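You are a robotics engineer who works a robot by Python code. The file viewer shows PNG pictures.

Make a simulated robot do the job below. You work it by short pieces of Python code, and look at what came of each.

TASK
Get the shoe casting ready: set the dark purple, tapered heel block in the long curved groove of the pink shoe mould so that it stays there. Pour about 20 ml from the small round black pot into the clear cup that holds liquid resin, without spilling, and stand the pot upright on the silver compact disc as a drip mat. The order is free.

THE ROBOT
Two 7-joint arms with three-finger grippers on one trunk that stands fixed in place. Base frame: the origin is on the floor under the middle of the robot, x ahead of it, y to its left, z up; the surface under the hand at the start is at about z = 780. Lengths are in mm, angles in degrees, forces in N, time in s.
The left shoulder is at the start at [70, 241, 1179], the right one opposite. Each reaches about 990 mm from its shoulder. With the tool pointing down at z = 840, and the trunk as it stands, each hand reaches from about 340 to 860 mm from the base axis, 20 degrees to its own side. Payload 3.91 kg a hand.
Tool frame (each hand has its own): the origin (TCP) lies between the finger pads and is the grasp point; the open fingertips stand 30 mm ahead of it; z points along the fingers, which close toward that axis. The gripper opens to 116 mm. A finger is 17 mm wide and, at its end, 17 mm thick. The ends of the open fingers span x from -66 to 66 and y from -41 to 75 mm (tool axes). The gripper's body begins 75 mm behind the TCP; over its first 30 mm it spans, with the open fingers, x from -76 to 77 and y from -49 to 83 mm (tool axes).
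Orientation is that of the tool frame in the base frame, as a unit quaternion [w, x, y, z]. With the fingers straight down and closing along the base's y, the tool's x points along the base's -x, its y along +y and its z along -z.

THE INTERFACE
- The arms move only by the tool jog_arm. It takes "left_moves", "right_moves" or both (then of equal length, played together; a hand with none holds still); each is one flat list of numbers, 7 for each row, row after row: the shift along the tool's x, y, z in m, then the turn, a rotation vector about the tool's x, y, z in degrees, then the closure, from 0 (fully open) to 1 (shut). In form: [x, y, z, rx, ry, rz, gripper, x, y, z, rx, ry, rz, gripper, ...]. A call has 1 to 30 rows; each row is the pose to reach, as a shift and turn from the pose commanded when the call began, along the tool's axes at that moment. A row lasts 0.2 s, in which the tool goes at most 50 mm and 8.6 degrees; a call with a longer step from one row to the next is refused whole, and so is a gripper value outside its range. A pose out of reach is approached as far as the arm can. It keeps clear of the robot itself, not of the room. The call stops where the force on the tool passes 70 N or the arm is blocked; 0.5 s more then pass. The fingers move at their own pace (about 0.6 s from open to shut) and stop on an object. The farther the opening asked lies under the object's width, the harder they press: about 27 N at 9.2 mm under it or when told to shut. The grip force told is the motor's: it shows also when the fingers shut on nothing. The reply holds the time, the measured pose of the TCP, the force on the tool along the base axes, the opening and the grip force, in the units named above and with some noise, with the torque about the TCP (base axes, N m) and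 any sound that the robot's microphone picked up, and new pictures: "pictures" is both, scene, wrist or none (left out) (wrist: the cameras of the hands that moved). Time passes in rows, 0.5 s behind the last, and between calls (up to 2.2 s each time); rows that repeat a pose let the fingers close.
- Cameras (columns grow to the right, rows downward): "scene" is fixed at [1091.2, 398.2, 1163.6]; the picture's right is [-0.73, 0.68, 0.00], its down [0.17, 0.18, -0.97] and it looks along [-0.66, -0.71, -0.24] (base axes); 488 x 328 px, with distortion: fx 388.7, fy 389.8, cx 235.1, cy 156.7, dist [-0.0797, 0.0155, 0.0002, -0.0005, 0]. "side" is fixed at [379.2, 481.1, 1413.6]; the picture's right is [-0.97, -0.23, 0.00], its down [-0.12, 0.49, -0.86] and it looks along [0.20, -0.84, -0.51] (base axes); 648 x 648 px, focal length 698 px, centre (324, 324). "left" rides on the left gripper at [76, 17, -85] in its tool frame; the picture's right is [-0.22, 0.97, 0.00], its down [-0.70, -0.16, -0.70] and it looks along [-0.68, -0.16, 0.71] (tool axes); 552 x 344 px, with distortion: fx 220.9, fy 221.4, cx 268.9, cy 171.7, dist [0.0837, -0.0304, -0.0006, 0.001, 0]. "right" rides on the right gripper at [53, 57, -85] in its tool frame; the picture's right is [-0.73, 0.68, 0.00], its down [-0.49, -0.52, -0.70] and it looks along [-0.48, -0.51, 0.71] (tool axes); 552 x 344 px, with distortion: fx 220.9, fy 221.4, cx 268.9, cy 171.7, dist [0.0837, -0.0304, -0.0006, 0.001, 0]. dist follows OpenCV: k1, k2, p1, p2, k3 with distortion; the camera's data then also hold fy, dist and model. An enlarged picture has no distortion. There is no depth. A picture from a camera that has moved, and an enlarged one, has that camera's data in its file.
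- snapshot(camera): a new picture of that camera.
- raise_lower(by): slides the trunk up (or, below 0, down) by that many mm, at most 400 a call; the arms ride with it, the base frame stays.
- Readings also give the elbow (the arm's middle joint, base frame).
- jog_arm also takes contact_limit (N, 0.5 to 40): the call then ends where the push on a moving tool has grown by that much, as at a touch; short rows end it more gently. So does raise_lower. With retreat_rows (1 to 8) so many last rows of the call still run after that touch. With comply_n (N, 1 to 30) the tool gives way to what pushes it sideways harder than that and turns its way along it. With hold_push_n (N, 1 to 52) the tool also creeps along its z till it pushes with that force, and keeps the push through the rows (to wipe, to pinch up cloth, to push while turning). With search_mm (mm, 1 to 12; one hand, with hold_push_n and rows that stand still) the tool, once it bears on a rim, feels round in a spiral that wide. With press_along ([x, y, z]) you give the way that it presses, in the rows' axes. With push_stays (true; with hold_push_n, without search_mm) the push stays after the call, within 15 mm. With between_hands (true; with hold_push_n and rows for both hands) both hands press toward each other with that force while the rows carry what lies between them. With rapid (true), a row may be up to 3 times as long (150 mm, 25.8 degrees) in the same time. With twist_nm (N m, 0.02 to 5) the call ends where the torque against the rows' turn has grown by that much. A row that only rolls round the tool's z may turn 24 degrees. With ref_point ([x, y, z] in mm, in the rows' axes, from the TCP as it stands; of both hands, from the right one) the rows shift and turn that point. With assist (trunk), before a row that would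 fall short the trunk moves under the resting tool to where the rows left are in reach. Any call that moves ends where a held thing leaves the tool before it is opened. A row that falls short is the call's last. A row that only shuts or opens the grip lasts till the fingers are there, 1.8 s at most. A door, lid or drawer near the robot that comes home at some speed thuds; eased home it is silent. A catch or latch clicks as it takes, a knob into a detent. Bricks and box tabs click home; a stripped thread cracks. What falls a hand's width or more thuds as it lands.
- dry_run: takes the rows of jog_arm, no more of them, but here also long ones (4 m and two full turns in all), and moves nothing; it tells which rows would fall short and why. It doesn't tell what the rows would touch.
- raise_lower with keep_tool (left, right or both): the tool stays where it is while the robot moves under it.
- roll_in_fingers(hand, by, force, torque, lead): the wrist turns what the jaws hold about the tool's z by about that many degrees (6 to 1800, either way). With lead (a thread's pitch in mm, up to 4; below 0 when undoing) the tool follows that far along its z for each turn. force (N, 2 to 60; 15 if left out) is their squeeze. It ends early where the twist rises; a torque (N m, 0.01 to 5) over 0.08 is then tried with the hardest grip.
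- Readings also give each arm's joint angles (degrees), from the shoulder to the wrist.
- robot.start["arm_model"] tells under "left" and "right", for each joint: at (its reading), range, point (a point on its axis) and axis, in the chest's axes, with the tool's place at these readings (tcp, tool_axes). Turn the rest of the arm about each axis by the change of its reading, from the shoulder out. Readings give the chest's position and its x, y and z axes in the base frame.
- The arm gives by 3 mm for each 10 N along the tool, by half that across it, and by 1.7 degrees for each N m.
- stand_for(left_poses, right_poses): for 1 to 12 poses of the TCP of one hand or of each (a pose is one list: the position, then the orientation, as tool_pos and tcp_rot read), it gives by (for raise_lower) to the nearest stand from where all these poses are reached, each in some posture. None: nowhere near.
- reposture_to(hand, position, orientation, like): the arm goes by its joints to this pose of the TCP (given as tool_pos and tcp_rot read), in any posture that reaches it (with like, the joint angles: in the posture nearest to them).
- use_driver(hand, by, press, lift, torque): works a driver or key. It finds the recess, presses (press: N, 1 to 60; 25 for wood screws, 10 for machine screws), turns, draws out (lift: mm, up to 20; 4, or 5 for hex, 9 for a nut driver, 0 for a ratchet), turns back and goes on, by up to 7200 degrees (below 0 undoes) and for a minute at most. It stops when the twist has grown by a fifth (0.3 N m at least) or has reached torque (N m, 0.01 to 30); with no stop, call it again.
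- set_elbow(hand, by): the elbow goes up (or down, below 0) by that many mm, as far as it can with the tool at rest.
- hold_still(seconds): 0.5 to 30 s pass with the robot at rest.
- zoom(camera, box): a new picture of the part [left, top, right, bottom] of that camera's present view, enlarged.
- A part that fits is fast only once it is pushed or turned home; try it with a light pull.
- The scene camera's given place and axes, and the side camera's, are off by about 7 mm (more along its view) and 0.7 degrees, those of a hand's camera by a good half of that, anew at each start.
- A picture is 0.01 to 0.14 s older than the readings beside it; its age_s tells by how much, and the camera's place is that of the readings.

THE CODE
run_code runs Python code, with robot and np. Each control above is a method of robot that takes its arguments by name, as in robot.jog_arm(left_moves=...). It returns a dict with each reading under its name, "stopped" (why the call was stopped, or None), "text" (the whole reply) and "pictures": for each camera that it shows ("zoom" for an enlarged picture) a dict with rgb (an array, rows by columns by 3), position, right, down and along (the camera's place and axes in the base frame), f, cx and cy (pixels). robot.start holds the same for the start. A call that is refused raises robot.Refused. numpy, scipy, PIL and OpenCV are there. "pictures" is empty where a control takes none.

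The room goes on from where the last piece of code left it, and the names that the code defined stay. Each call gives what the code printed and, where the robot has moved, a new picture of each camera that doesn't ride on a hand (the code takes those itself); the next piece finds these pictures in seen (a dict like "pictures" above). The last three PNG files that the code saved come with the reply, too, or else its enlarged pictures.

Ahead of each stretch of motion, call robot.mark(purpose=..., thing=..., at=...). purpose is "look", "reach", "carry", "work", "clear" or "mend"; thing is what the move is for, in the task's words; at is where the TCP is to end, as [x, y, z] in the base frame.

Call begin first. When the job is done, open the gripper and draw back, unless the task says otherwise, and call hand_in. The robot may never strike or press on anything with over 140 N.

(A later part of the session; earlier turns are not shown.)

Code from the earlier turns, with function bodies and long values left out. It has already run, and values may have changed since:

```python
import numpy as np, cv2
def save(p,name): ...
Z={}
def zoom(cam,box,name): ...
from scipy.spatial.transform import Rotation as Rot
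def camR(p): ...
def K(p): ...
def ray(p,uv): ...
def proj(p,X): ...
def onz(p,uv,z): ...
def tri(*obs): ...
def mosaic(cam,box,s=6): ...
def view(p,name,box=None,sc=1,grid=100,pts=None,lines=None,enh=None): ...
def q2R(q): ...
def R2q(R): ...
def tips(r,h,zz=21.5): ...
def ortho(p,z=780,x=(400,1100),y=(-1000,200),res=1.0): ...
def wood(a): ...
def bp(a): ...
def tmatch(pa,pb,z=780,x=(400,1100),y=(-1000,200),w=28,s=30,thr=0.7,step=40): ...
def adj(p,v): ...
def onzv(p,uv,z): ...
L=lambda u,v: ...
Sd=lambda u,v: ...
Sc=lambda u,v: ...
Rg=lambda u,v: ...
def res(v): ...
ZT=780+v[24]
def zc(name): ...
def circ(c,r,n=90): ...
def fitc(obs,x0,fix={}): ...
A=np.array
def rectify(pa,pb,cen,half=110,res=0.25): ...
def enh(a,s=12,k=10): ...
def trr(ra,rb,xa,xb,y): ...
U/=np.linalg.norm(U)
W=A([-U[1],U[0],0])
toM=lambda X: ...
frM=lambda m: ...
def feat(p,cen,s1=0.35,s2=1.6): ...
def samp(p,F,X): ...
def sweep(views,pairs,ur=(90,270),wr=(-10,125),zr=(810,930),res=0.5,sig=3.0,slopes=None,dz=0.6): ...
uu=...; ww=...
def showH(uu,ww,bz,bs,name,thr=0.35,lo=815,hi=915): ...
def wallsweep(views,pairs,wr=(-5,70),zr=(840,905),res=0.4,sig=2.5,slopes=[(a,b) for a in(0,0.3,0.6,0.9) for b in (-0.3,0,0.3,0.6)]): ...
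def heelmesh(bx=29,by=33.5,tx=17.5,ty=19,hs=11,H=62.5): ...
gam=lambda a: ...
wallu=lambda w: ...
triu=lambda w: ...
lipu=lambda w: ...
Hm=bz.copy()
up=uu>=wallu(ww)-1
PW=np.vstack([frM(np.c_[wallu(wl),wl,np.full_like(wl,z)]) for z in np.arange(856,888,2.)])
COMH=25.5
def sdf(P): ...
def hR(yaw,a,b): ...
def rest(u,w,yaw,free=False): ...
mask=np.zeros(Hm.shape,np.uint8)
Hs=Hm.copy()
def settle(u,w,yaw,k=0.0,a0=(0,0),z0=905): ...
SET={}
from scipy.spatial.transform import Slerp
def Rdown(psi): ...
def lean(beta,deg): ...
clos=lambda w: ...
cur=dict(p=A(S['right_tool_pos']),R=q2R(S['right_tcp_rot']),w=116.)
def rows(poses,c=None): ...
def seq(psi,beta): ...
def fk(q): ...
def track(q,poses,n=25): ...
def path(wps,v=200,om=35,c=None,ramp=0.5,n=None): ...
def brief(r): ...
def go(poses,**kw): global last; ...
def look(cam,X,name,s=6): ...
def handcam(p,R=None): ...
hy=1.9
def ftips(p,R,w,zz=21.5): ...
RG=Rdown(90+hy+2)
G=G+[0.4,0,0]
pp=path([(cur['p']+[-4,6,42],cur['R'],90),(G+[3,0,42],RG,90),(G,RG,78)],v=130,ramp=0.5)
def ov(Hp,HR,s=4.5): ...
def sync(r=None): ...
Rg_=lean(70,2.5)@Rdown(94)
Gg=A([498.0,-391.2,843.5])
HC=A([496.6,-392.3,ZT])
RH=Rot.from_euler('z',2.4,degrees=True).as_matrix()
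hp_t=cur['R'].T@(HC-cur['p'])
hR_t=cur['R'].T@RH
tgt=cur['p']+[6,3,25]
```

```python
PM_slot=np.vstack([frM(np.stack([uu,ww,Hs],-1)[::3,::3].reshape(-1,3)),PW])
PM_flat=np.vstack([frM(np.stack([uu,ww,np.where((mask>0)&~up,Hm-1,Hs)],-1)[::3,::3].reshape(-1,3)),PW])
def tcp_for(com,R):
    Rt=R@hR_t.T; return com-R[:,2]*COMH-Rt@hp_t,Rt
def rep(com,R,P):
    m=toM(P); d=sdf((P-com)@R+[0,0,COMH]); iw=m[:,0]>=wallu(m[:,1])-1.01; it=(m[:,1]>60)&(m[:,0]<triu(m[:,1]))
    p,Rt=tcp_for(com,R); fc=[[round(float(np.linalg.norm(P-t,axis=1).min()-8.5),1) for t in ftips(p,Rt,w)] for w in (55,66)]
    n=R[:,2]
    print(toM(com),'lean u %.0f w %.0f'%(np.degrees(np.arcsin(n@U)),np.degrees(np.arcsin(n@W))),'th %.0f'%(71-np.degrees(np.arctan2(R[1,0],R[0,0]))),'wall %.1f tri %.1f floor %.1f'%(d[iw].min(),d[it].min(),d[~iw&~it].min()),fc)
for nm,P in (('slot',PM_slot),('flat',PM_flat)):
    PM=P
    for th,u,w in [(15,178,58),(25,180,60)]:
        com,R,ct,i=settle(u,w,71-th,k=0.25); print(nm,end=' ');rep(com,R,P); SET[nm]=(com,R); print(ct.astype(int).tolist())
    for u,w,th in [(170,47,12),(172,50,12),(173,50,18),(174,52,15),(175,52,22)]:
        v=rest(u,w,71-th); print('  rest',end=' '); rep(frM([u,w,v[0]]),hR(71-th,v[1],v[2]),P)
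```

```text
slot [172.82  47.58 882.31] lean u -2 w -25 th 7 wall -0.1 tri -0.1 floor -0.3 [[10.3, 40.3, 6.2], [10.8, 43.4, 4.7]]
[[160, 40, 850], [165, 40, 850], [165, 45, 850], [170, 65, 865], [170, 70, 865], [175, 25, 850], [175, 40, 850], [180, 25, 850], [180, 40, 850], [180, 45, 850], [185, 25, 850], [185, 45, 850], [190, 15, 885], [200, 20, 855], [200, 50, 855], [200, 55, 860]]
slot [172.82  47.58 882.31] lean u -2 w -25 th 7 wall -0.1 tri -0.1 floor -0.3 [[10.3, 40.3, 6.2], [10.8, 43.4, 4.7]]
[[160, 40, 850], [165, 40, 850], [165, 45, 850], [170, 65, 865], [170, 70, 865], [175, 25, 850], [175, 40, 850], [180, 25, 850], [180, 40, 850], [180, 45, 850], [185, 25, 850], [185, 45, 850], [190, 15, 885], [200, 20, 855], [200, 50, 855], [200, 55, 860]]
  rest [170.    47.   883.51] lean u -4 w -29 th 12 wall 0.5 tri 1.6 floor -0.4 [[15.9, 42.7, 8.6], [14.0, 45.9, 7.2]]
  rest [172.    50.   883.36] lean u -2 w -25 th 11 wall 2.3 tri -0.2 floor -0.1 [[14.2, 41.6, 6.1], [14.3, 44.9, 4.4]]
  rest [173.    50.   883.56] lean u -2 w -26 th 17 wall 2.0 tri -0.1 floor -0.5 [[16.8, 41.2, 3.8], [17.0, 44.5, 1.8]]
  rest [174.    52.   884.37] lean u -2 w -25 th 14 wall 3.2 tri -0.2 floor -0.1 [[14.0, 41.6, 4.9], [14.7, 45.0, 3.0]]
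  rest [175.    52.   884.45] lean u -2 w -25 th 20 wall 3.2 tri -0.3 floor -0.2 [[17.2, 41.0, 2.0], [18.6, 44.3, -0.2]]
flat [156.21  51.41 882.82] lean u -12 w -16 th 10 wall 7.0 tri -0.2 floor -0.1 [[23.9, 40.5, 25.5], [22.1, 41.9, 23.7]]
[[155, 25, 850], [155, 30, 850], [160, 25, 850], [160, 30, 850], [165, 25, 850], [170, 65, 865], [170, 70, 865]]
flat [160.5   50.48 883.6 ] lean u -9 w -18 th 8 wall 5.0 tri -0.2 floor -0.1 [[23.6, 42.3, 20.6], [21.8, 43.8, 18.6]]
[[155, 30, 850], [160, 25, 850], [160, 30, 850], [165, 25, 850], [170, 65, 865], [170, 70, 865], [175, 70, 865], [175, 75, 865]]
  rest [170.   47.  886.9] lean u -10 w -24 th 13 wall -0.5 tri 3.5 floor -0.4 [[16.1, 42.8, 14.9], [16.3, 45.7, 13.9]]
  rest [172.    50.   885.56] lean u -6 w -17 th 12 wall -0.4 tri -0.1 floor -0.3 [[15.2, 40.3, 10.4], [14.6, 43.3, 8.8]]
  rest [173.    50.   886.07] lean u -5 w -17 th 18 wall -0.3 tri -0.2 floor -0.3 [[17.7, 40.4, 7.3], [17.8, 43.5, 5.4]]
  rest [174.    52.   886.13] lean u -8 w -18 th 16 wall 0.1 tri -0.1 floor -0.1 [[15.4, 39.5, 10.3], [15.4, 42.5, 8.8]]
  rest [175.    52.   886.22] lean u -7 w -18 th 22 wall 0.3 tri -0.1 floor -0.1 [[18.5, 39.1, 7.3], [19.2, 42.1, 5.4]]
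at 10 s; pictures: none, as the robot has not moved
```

```python
def heelR(th,lu,lw):
    n=np.sin(np.radians(lu))*U+np.sin(np.radians(lw))*W; s=np.linalg.norm(n)
    return lean(np.degrees(np.arctan2(n[1],n[0])),np.degrees(np.arcsin(s)))@Rot.from_euler('z',71-th,degrees=True).as_matrix()
RS=heelR(10,-3,-20); CS=frM([172,49.5,885])
for dz in (-2,0,2,6,15,30): rep(CS+[0,0,dz],RS,PM_slot)
pS,RtS=tcp_for(CS,RS); print(pS)
mid=Slerp([0,1],Rot.from_matrix([cur['R'],RtS]))
pre=pS+[0,0,18]-U*3
pp=path([(cur['p']+[20,20,70],mid(0.2).as_matrix(),48),(pS-W*110-U*25+[0,0,65],mid(0.75).as_matrix(),48),(pS-W*10-U*12+[0,0,60],RtS,48),(pre,RtS,48)],v=150,ramp=0.8)
cl=[round(float(sdf((PM_slot-(p+R@hp_t))@(R@hR_t)).min()),1) for p,R,w in pp]; print(len(pp),cl)
d=robot.dry_run(right_moves=rows(pp))['text']; print(d)
if 'every row' in d and min(cl)>3:
    robot.mark(purpose='carry',thing='dark purple tapered heel block',at=pS.tolist())
    r=go(pp); sync(); ov(cur['p']+cur['R']@hp_t,cur['R']@hR_t,s=4)
```

```text
[172.   49.5 883. ] lean u -3 w -20 th 10 wall 0.6 tri -1.8 floor -0.5 [[13.0, 39.6, 7.3], [12.6, 42.8, 5.5]]
[172.   49.5 885. ] lean u -3 w -20 th 10 wall 0.6 tri 0.1 floor 0.2 [[13.2, 41.4, 8.8], [12.6, 44.5, 7.2]]
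[172.   49.5 887. ] lean u -3 w -20 th 10 wall 0.6 tri 2.0 floor 1.2 [[13.5, 43.1, 10.4], [12.8, 46.2, 8.8]]
[172.   49.5 891. ] lean u -3 w -20 th 10 wall 0.6 tri 5.7 floor 4.4 [[14.1, 46.7, 13.7], [13.7, 49.7, 12.1]]
[172.   49.5 900. ] lean u -3 w -20 th 10 wall 0.5 tri 14.2 floor 13.1 [[18.0, 54.8, 21.1], [17.0, 57.6, 19.5]]
[172.   49.5 915. ] lean u -3 w -20 th 10 wall 0.6 tri 28.3 floor 26.6 [[28.5, 68.6, 33.6], [27.0, 71.1, 31.9]]
[ 765.12 -302.8   919.53]
17 [157.4, 155.2, 150.8, 144.4, 126.2, 100.4, 78.6, 61.1, 50.2, 47.0, 36.5, 35.3, 26.0, 9.9, 0.7, 1.4, 2.0]
every row is in reach
at 10 s; pictures: scene, side
```

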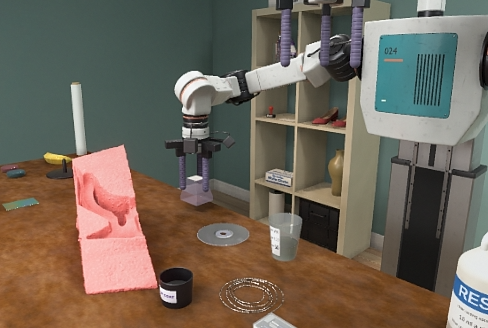

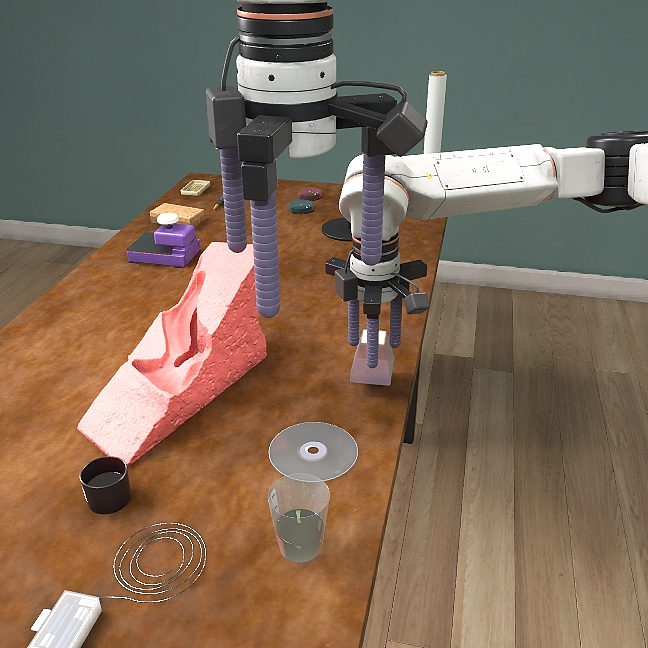

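```python
RS=heelR(11,-3,-20); CS=frM([171.5,50,885]); pS,RtS=tcp_for(CS,RS); rep(CS,RS,PM_slot)
mid=Slerp([0,1],Rot.from_matrix([cur['R'],RtS]))
pre=pS+[0,0,18]-U*7+W*1
pp=path([(cur['p']+[20,20,70],mid(0.2).as_matrix(),48),(pS-W*110-U*32+[0,0,55],mid(0.75).as_matrix(),48),(pS-W*5-U*22+[0,0,45],RtS,48),(pre,RtS,48)],v=150,ramp=0.8)
cl=[round(float(sdf((PM_slot-(p+R@hp_t))@(R@hR_t)).min()),1) for p,R,w in pp]; print(len(pp),cl)
d=robot.dry_run(right_moves=rows(pp))['text']; print(d)
if 'every row' in d and min(cl)>3:
    robot.mark(purpose='carry',thing='dark purple tapered heel block',at=pS.tolist())
    r=go(pp); sync(); ov(cur['p']+cur['R']@hp_t,cur['R']@hR_t,s=4)
```

```text
[171.5  50.  885. ] lean u -3 w -20 th 11 wall 1.3 tri -0.0 floor 0.4 [[14.4, 41.6, 8.8], [13.9, 44.8, 7.1]]
17 [157.4, 155.2, 150.7, 143.9, 126.8, 101.6, 79.6, 61.8, 49.1, 44.6, 34.4, 30.0, 22.8, 12.5, 6.1, 5.1, 5.2]
every row is in reach
stopped: None
  t 14.5
  right_tool_pos [767.8, -295.3, 940.0]
  right_tcp_rot [0.097, -0.497, 0.845, -0.171]
  right_contact_force [0.8, -1.2, -2.2]
  right_ft_torque [-0.01, 0.02, -0.05]
  right_width 54.7
  right_grasp_force 15.6
  right_joint angles [71.5, 40.4, 114.0, 81.6, 18.1, 109.2, 119.3]
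  right_elbow [362.7, -458.5, 1098.9]
  chest position [5.1, -1.4, 1178.7]
  > right joints allow a turn about the tool's z of: [70.0, -310.0]
  err [-1.19  0.9   2.46] [ 0.07 -0.24 -0.01]
at 15 s; pictures: scene, side, v_side.png, v_scene.png, v_right.png
```

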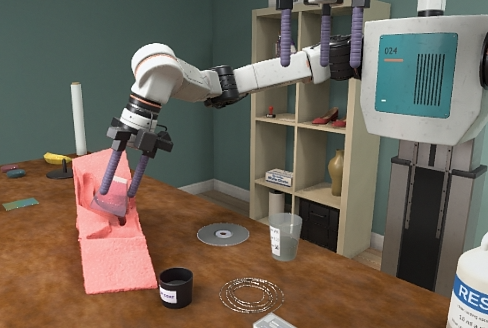

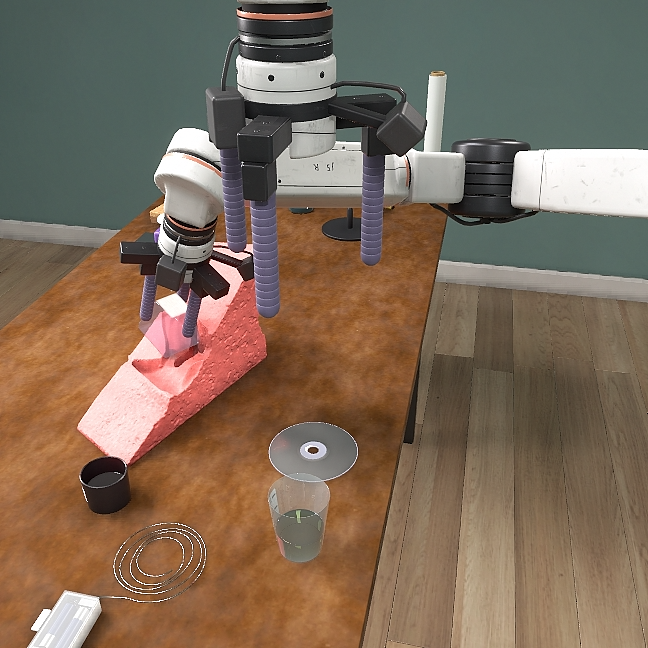

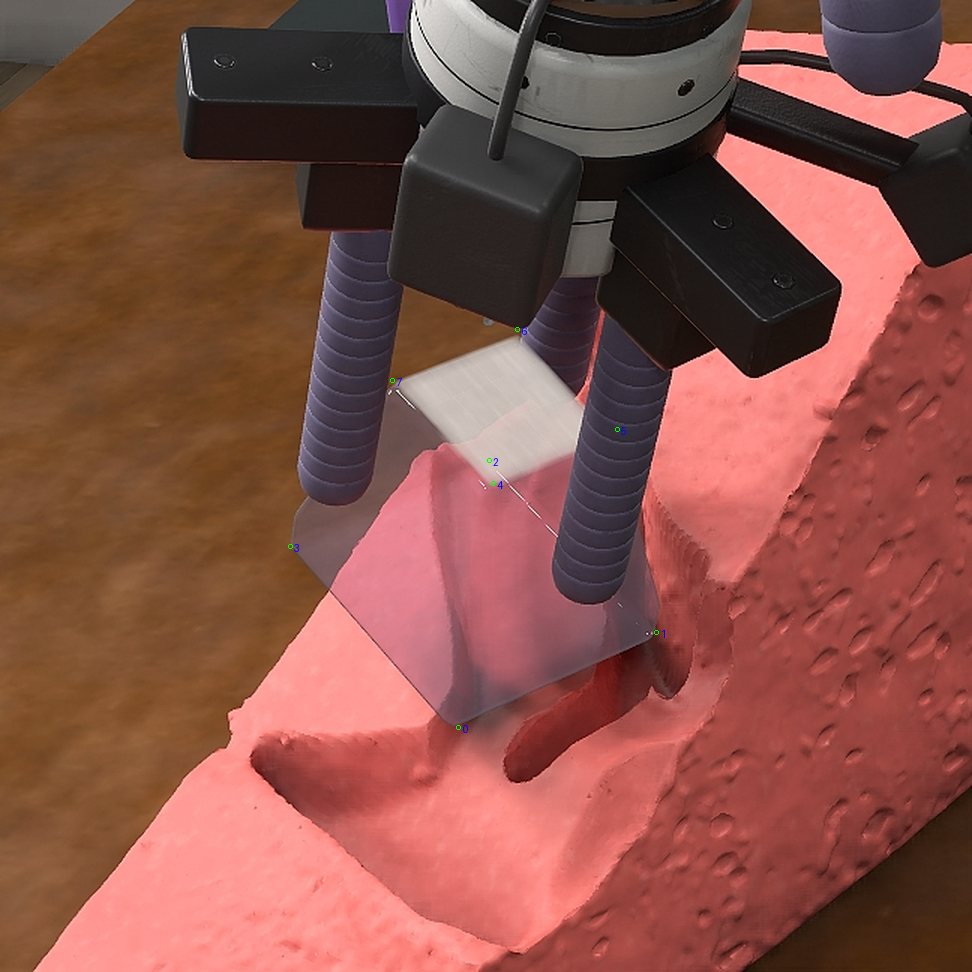

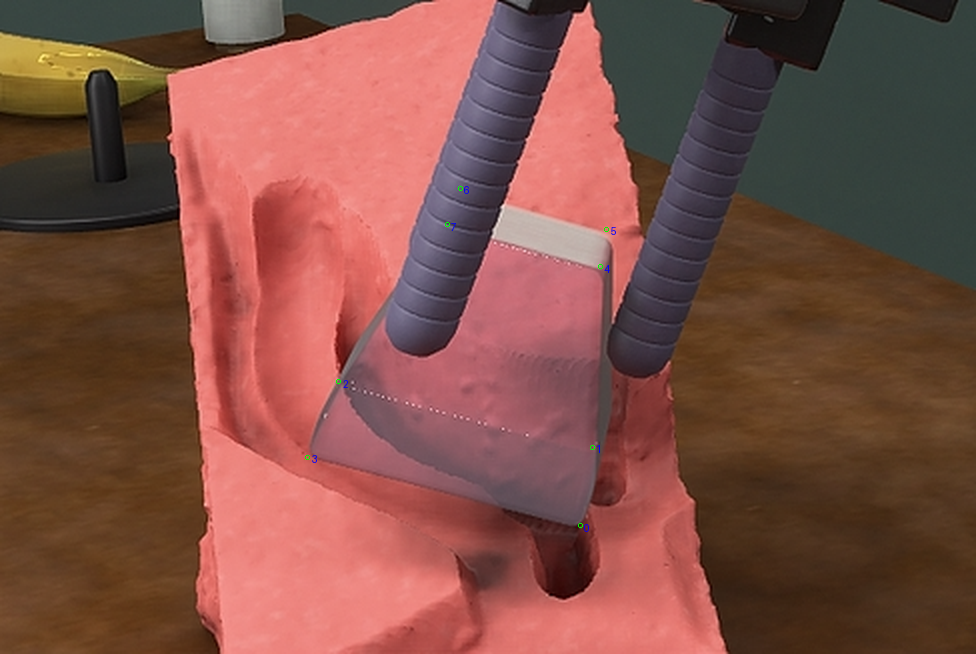

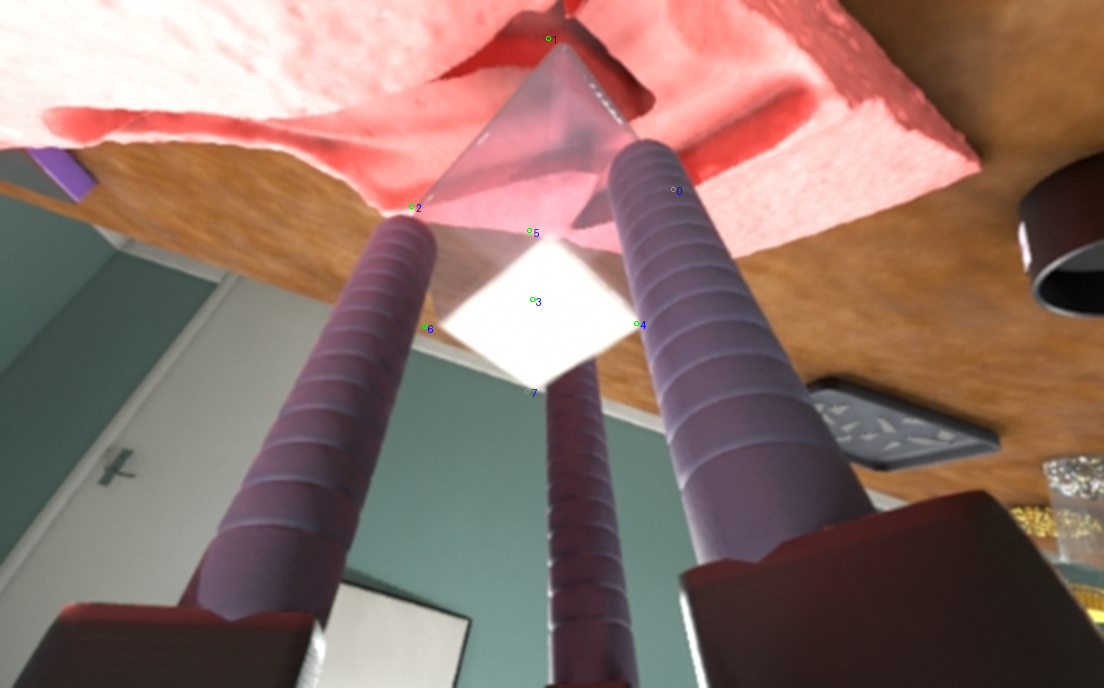

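```python
cur['p']=cur['p']+[0,0,-1.2]
pp=path([(pS+[0,0,6],RtS,48),(pS+[0,0,-4],RtS,48)],v=14,ramp=0.6)
robot.mark(purpose='carry',thing='dark purple tapered heel block',at=pS.tolist())
r=go(pp,contact_limit=3); sync()
Hp,HR=cur['p']+cur['R']@hp_t,cur['R']@hR_t
rep(Hp+HR[:,2]*COMH,HR,PM_slot); ov(Hp,HR,s=4)
```

```text
stopped: stopped in row 11 (right hand): the force on the tool changed by as much as was asked; the commanded pose now lies on the row's line, as far along as the tool got
  t 17.2
  right_tool_pos [763.8, -301.1, 918.8]
  right_tcp_rot [0.093, -0.498, 0.845, -0.173]
  right_contact_force [0.8, -1.3, -1.3]
  right_ft_torque [-0.06, -0.02, 0.01]
  right_width 54.7
  right_grasp_force 16.3
  right_joint angles [69.8, 40.9, 113.8, 81.7, 18.1, 107.4, 120.0]
  right_elbow [353.0, -463.1, 1087.1]
  chest position [5.1, -1.5, 1178.7]
  > right joints allow a turn about the tool's z of: [70.0, -310.0]
  > stopped in row 11 (right hand): the force on the tool changed by as much as was asked; the commanded pose now lies on the row's line, as far along as the tool got
  err [-1.97  1.4   3.26] [-0.36  0.05 -0.01]
[171.04  47.73 884.3 ] lean u -3 w -20 th 11 wall -0.4 tri 0.3 floor -2.0 [[14.1, 41.0, 8.3], [14.1, 44.1, 6.7]]
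at 17 s; pictures: scene, side, v_side.png, v_scene.png, v_right.png
```

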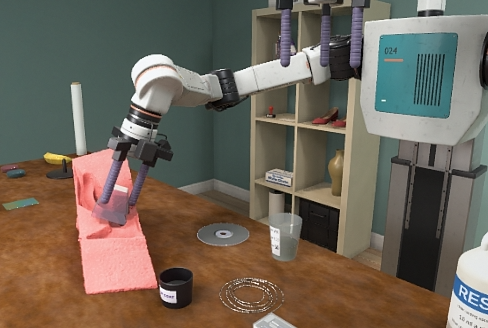

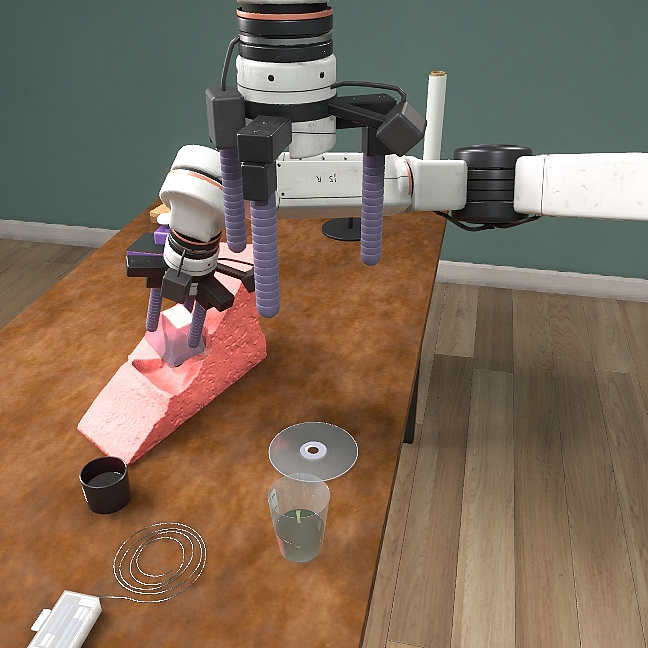

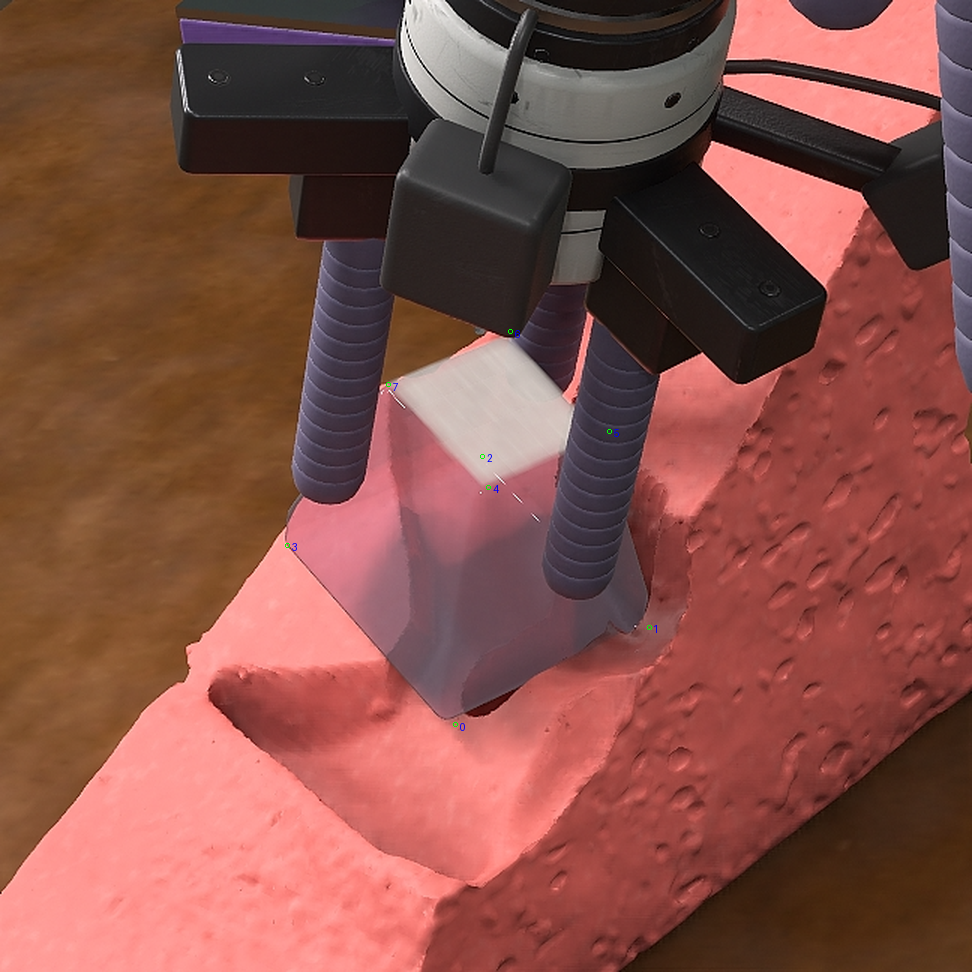

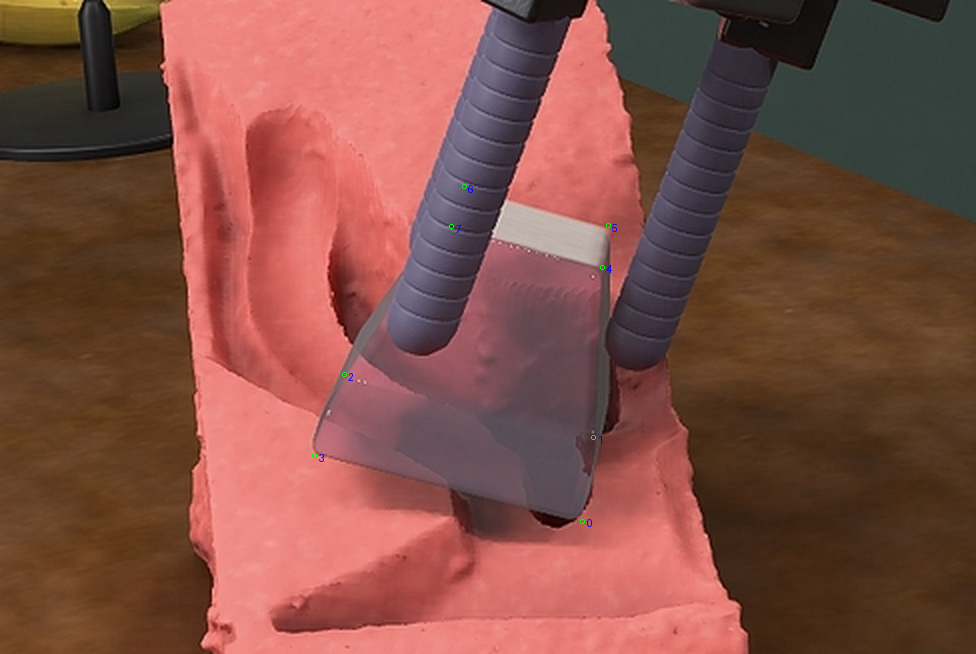

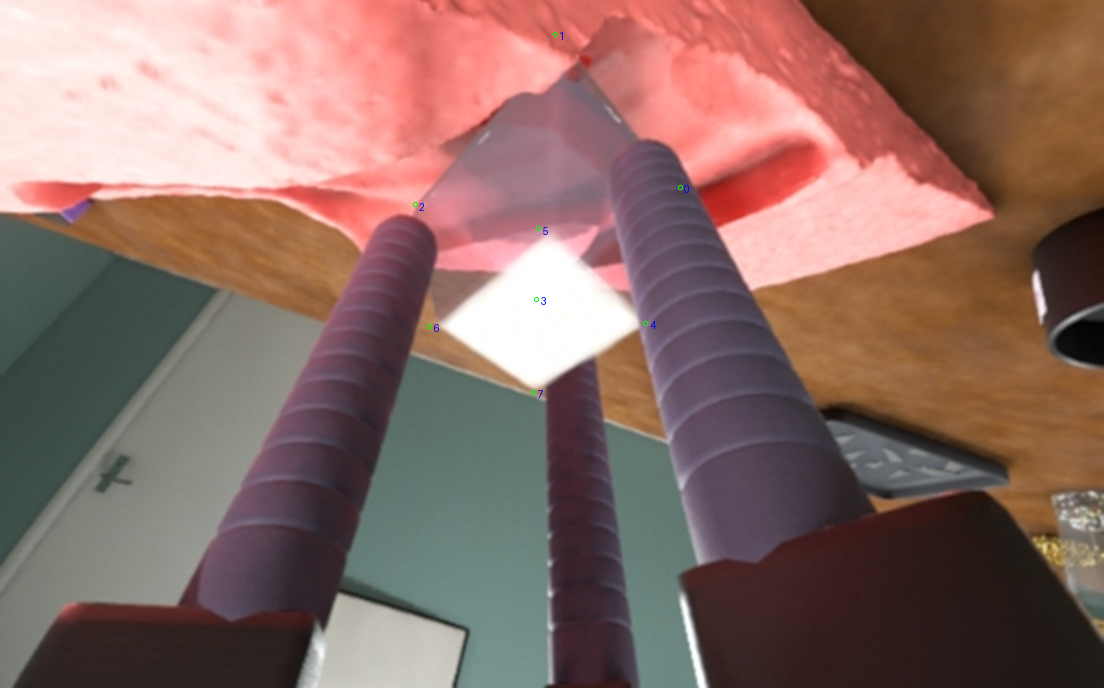

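```python
p1=cur['p']+[0,0,-0.8]; R1=cur['R']
robot.mark(purpose='clear',thing='dark purple tapered heel block',at=p1.tolist())
r=go([(p1,R1,48),(p1,R1,52),(p1,R1,56),(p1,R1,60),(p1+[0,0,1],R1,64),(p1+[0,0,2],R1,68)])
ov(Hp,HR,s=4)
```

```text
stopped: None
  t 19.0
  right_tool_pos [764.4, -301.3, 920.7]
  right_tcp_rot [0.092, -0.501, 0.844, -0.171]
  right_contact_force [0.2, -0.6, -0.1]
  right_ft_torque [0.01, 0.02, 0.01]
  right_width 67.6
  right_grasp_force 0.1
  right_joint angles [70.0, 40.9, 113.8, 81.5, 18.4, 107.5, 119.6]
  right_elbow [352.9, -463.4, 1091.5]
  chest position [4.8, -1.3, 1178.7]
  > right joints allow a turn about the tool's z of: [70.0, -310.0]
  err [ 0.6 -0.2  0.7] [0.08 0.26 0.35]
at 19 s; pictures: scene, side, v_side.png, v_scene.png, v_right.png
```

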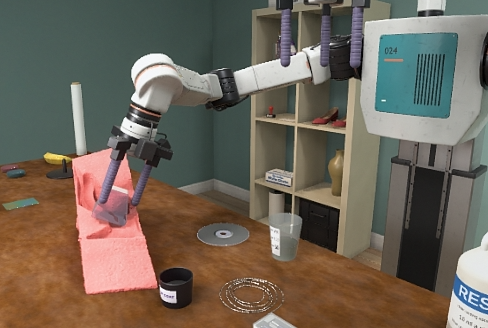

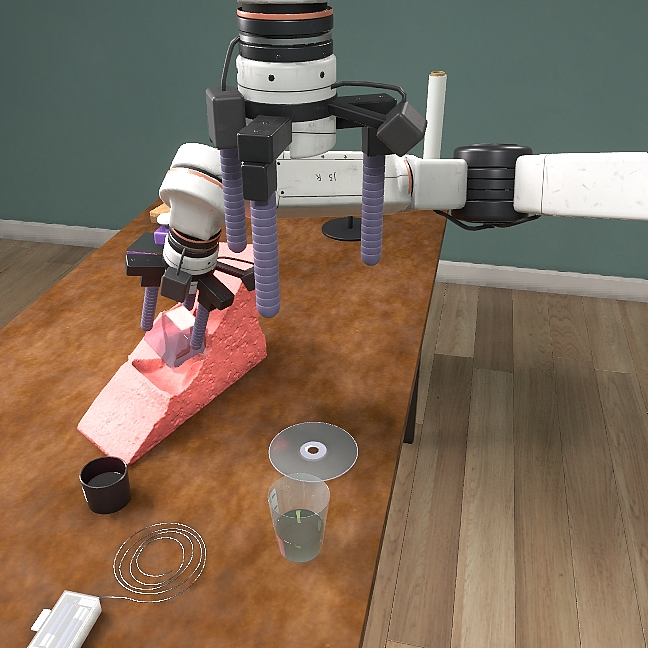

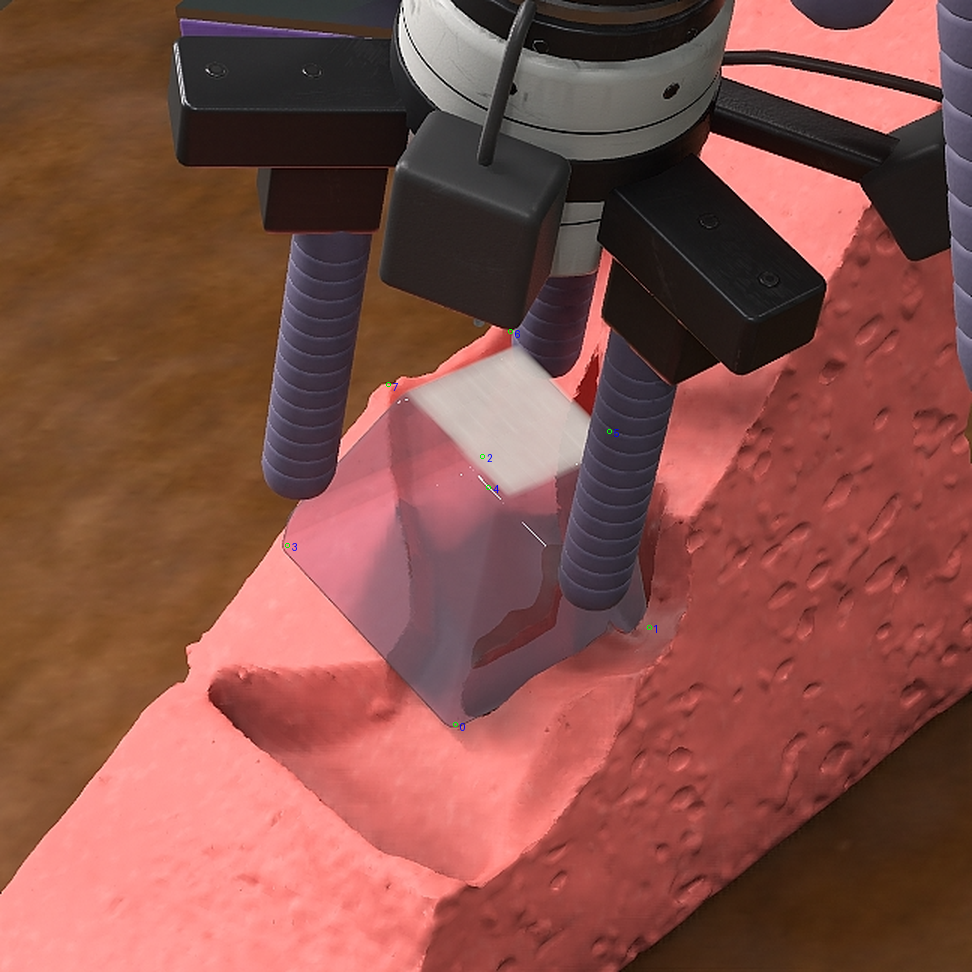

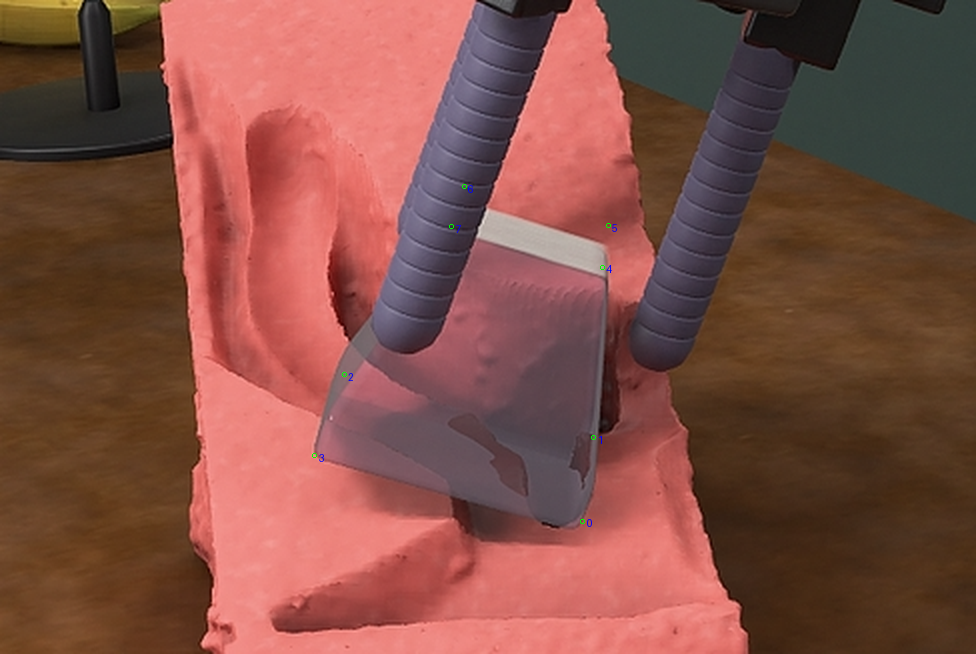

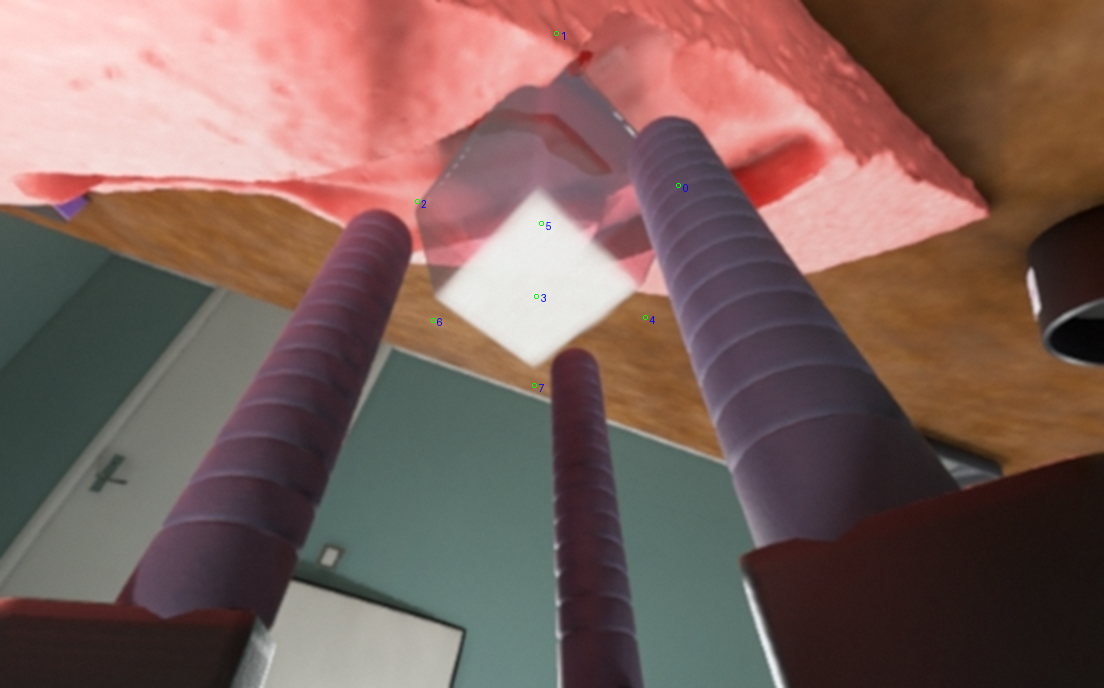

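```python
heel_ref=(Z['side_a'],Z['scene_a'],Hp.copy(),HR.copy())
sync()
POT=A([778.9,-79.9,825.5]); RP=Rdown(148); GP=POT+[0,0,3]
z_=cur['R'][:,2]
pp=path([(cur['p']-z_*62,cur['R'],80),(A([762,-200,975.]),lean(150,8)@Rdown(149),84),(GP+[0,0,115],RP,84),(GP+[0,0,50],RP,84)],v=160,ramp=0.7)
print(len(pp),[round(float(sdf((ftips(*q)-Hp)@HR).min()-8.5),1) for q in pp])
print([round(min(float(np.linalg.norm(PM_slot-t,axis=1).min()-8.5) for t in ftips(*q)),1) for q in pp[:6]])
d=robot.dry_run(right_moves=rows(pp+[(GP,RP,78)]))['text']; print(d)
if 'every row' in d:
    robot.mark(purpose='reach',thing='small round black pot',at=GP.tolist())
    r=go(pp)
def ovp(c,R=np.eye(3),s=4.5):
    for cam,sc in (('side',1.5),('scene',2)):
        q=look(cam,c,cam+'_a',s=s); view(q,'v_'+cam,sc=sc,grid=0,pts=proj(q,np.vstack([circ([0,0,0],28,9)[:8]@R.T+c,tips(last,'right')])))
    q=handcam(robot.snapshot(camera='right')['pictures']['right']); Z['right_a']=q; view(q,'v_right',sc=2,grid=0,pts=proj(q,circ([0,0,0],28,9)[:8]@R.T+c))
ovp(POT)
```

```text
14 [5.5, 9.1, 19.3, 32.1, 35.0, 41.4, 57.8, 79.4, 102.6, 121.0, 130.8, 132.7, 131.7, 131.1]
[11.1, 20.5, 36.9, 58.6, 73.1, 82.1]
every row is in reach
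stopped: None
  t 22.9
  right_tool_pos [780.1, -80.0, 878.9]
  right_tcp_rot [0.002, -0.483, 0.876, -0.001]
  right_contact_force [0.6, 0.4, 0.8]
  right_ft_torque [0.03, 0.02, 0.02]
  right_width 83.5
  right_grasp_force 0.1
  right_joint angles [75.5, 8.8, 111.9, 45.3, 28.5, 113.7, 117.7]
  right_elbow [428.8, -266.9, 1098.5]
  chest position [6.0, -0.1, 1179.3]
  > right joints allow a turn about the tool's z of: [60.0, -300.0]
  err [ 1.2 -0.1  0.4] [ 0.01 -0.26 -0.26]
at 23 s; pictures: scene, side, v_side.png, v_scene.png, v_right.png
```

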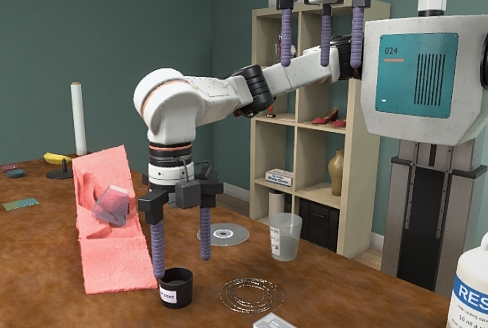

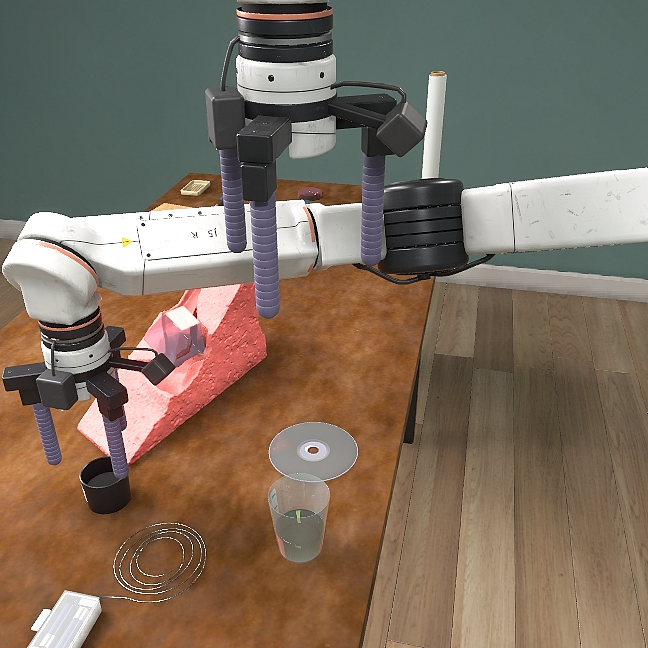

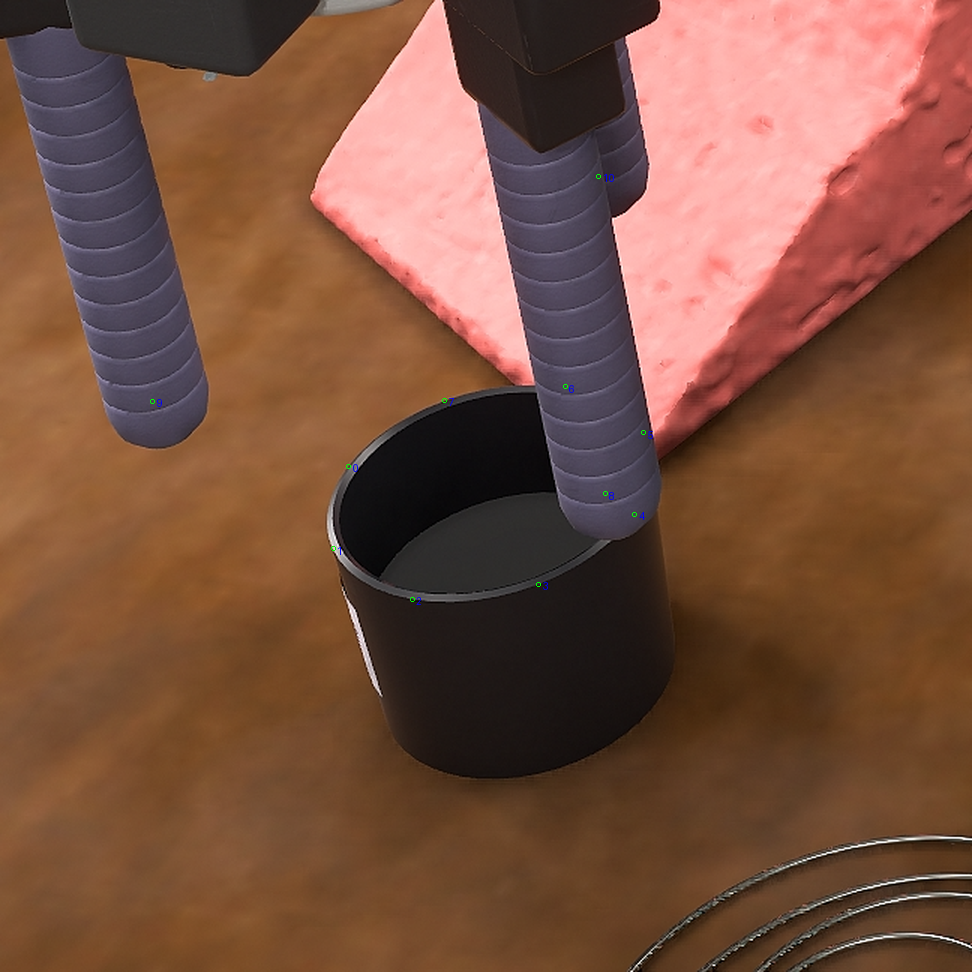

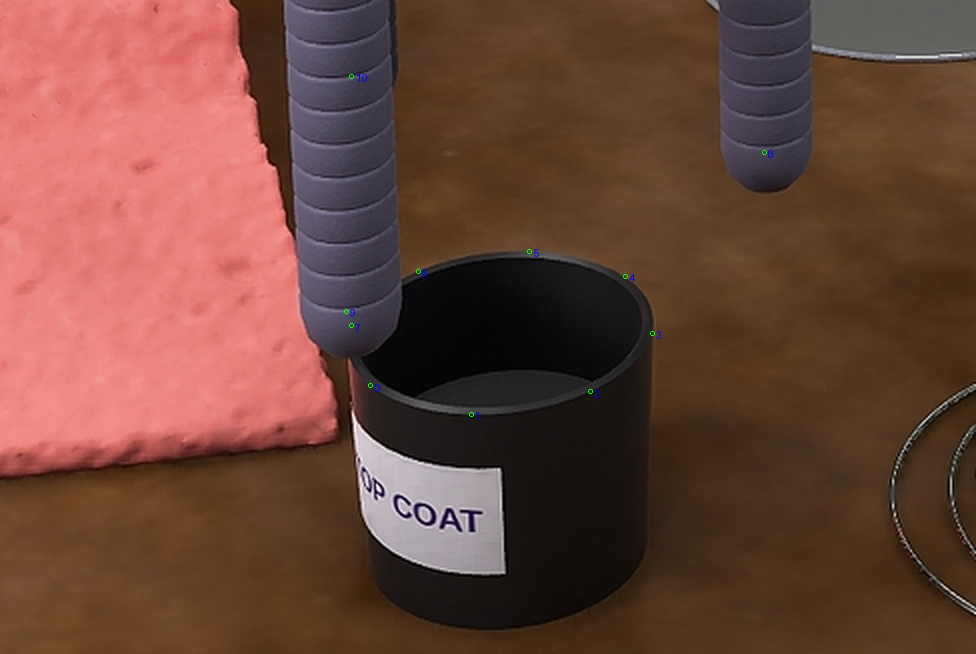

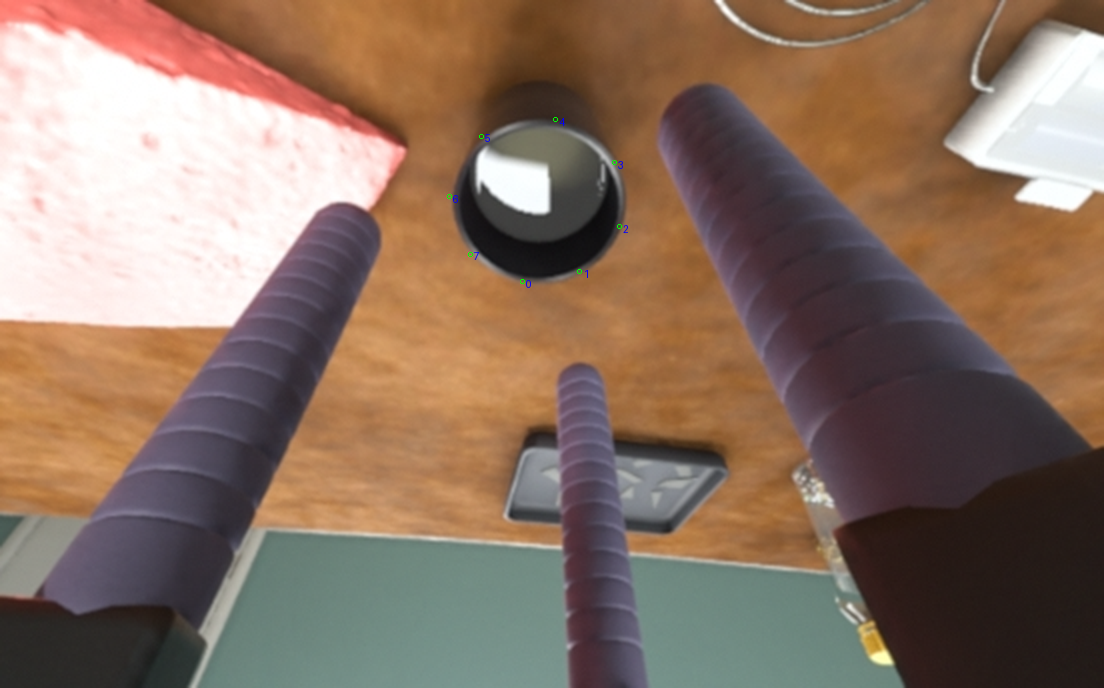

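```python
GP=POT+[-0.6,0,2]
robot.mark(purpose='reach',thing='small round black pot',at=GP.tolist())
pp=path([(GP+[0,0,20],RP,82),(GP,RP,68)],v=80,ramp=0.5)+[(GP,RP,w) for w in (61,55,48)]
r=go(pp)
ovp(POT)
```

```text
stopped: None
  t 25.7
  right_tool_pos [781.1, -79.3, 826.7]
  right_tcp_rot [0.004, -0.485, 0.875, -0.001]
  right_contact_force [-0.5, -0.7, 0.7]
  right_ft_torque [-0.01, 0.02, 0.02]
  right_width 54.5
  right_grasp_force 17.6
  right_joint angles [71.0, 6.8, 114.9, 41.7, 25.8, 108.7, 117.9]
  right_elbow [425.8, -255.6, 1071.8]
  chest position [5.9, 0.1, 1179.2]
  > right joints allow a turn about the tool's z of: [60.0, -300.0]
  err [ 2.8  0.6 -0.8] [ 0.12 -0.46 -0.  ]
at 26 s; pictures: scene, side, v_side.png, v_scene.png, v_right.png
```

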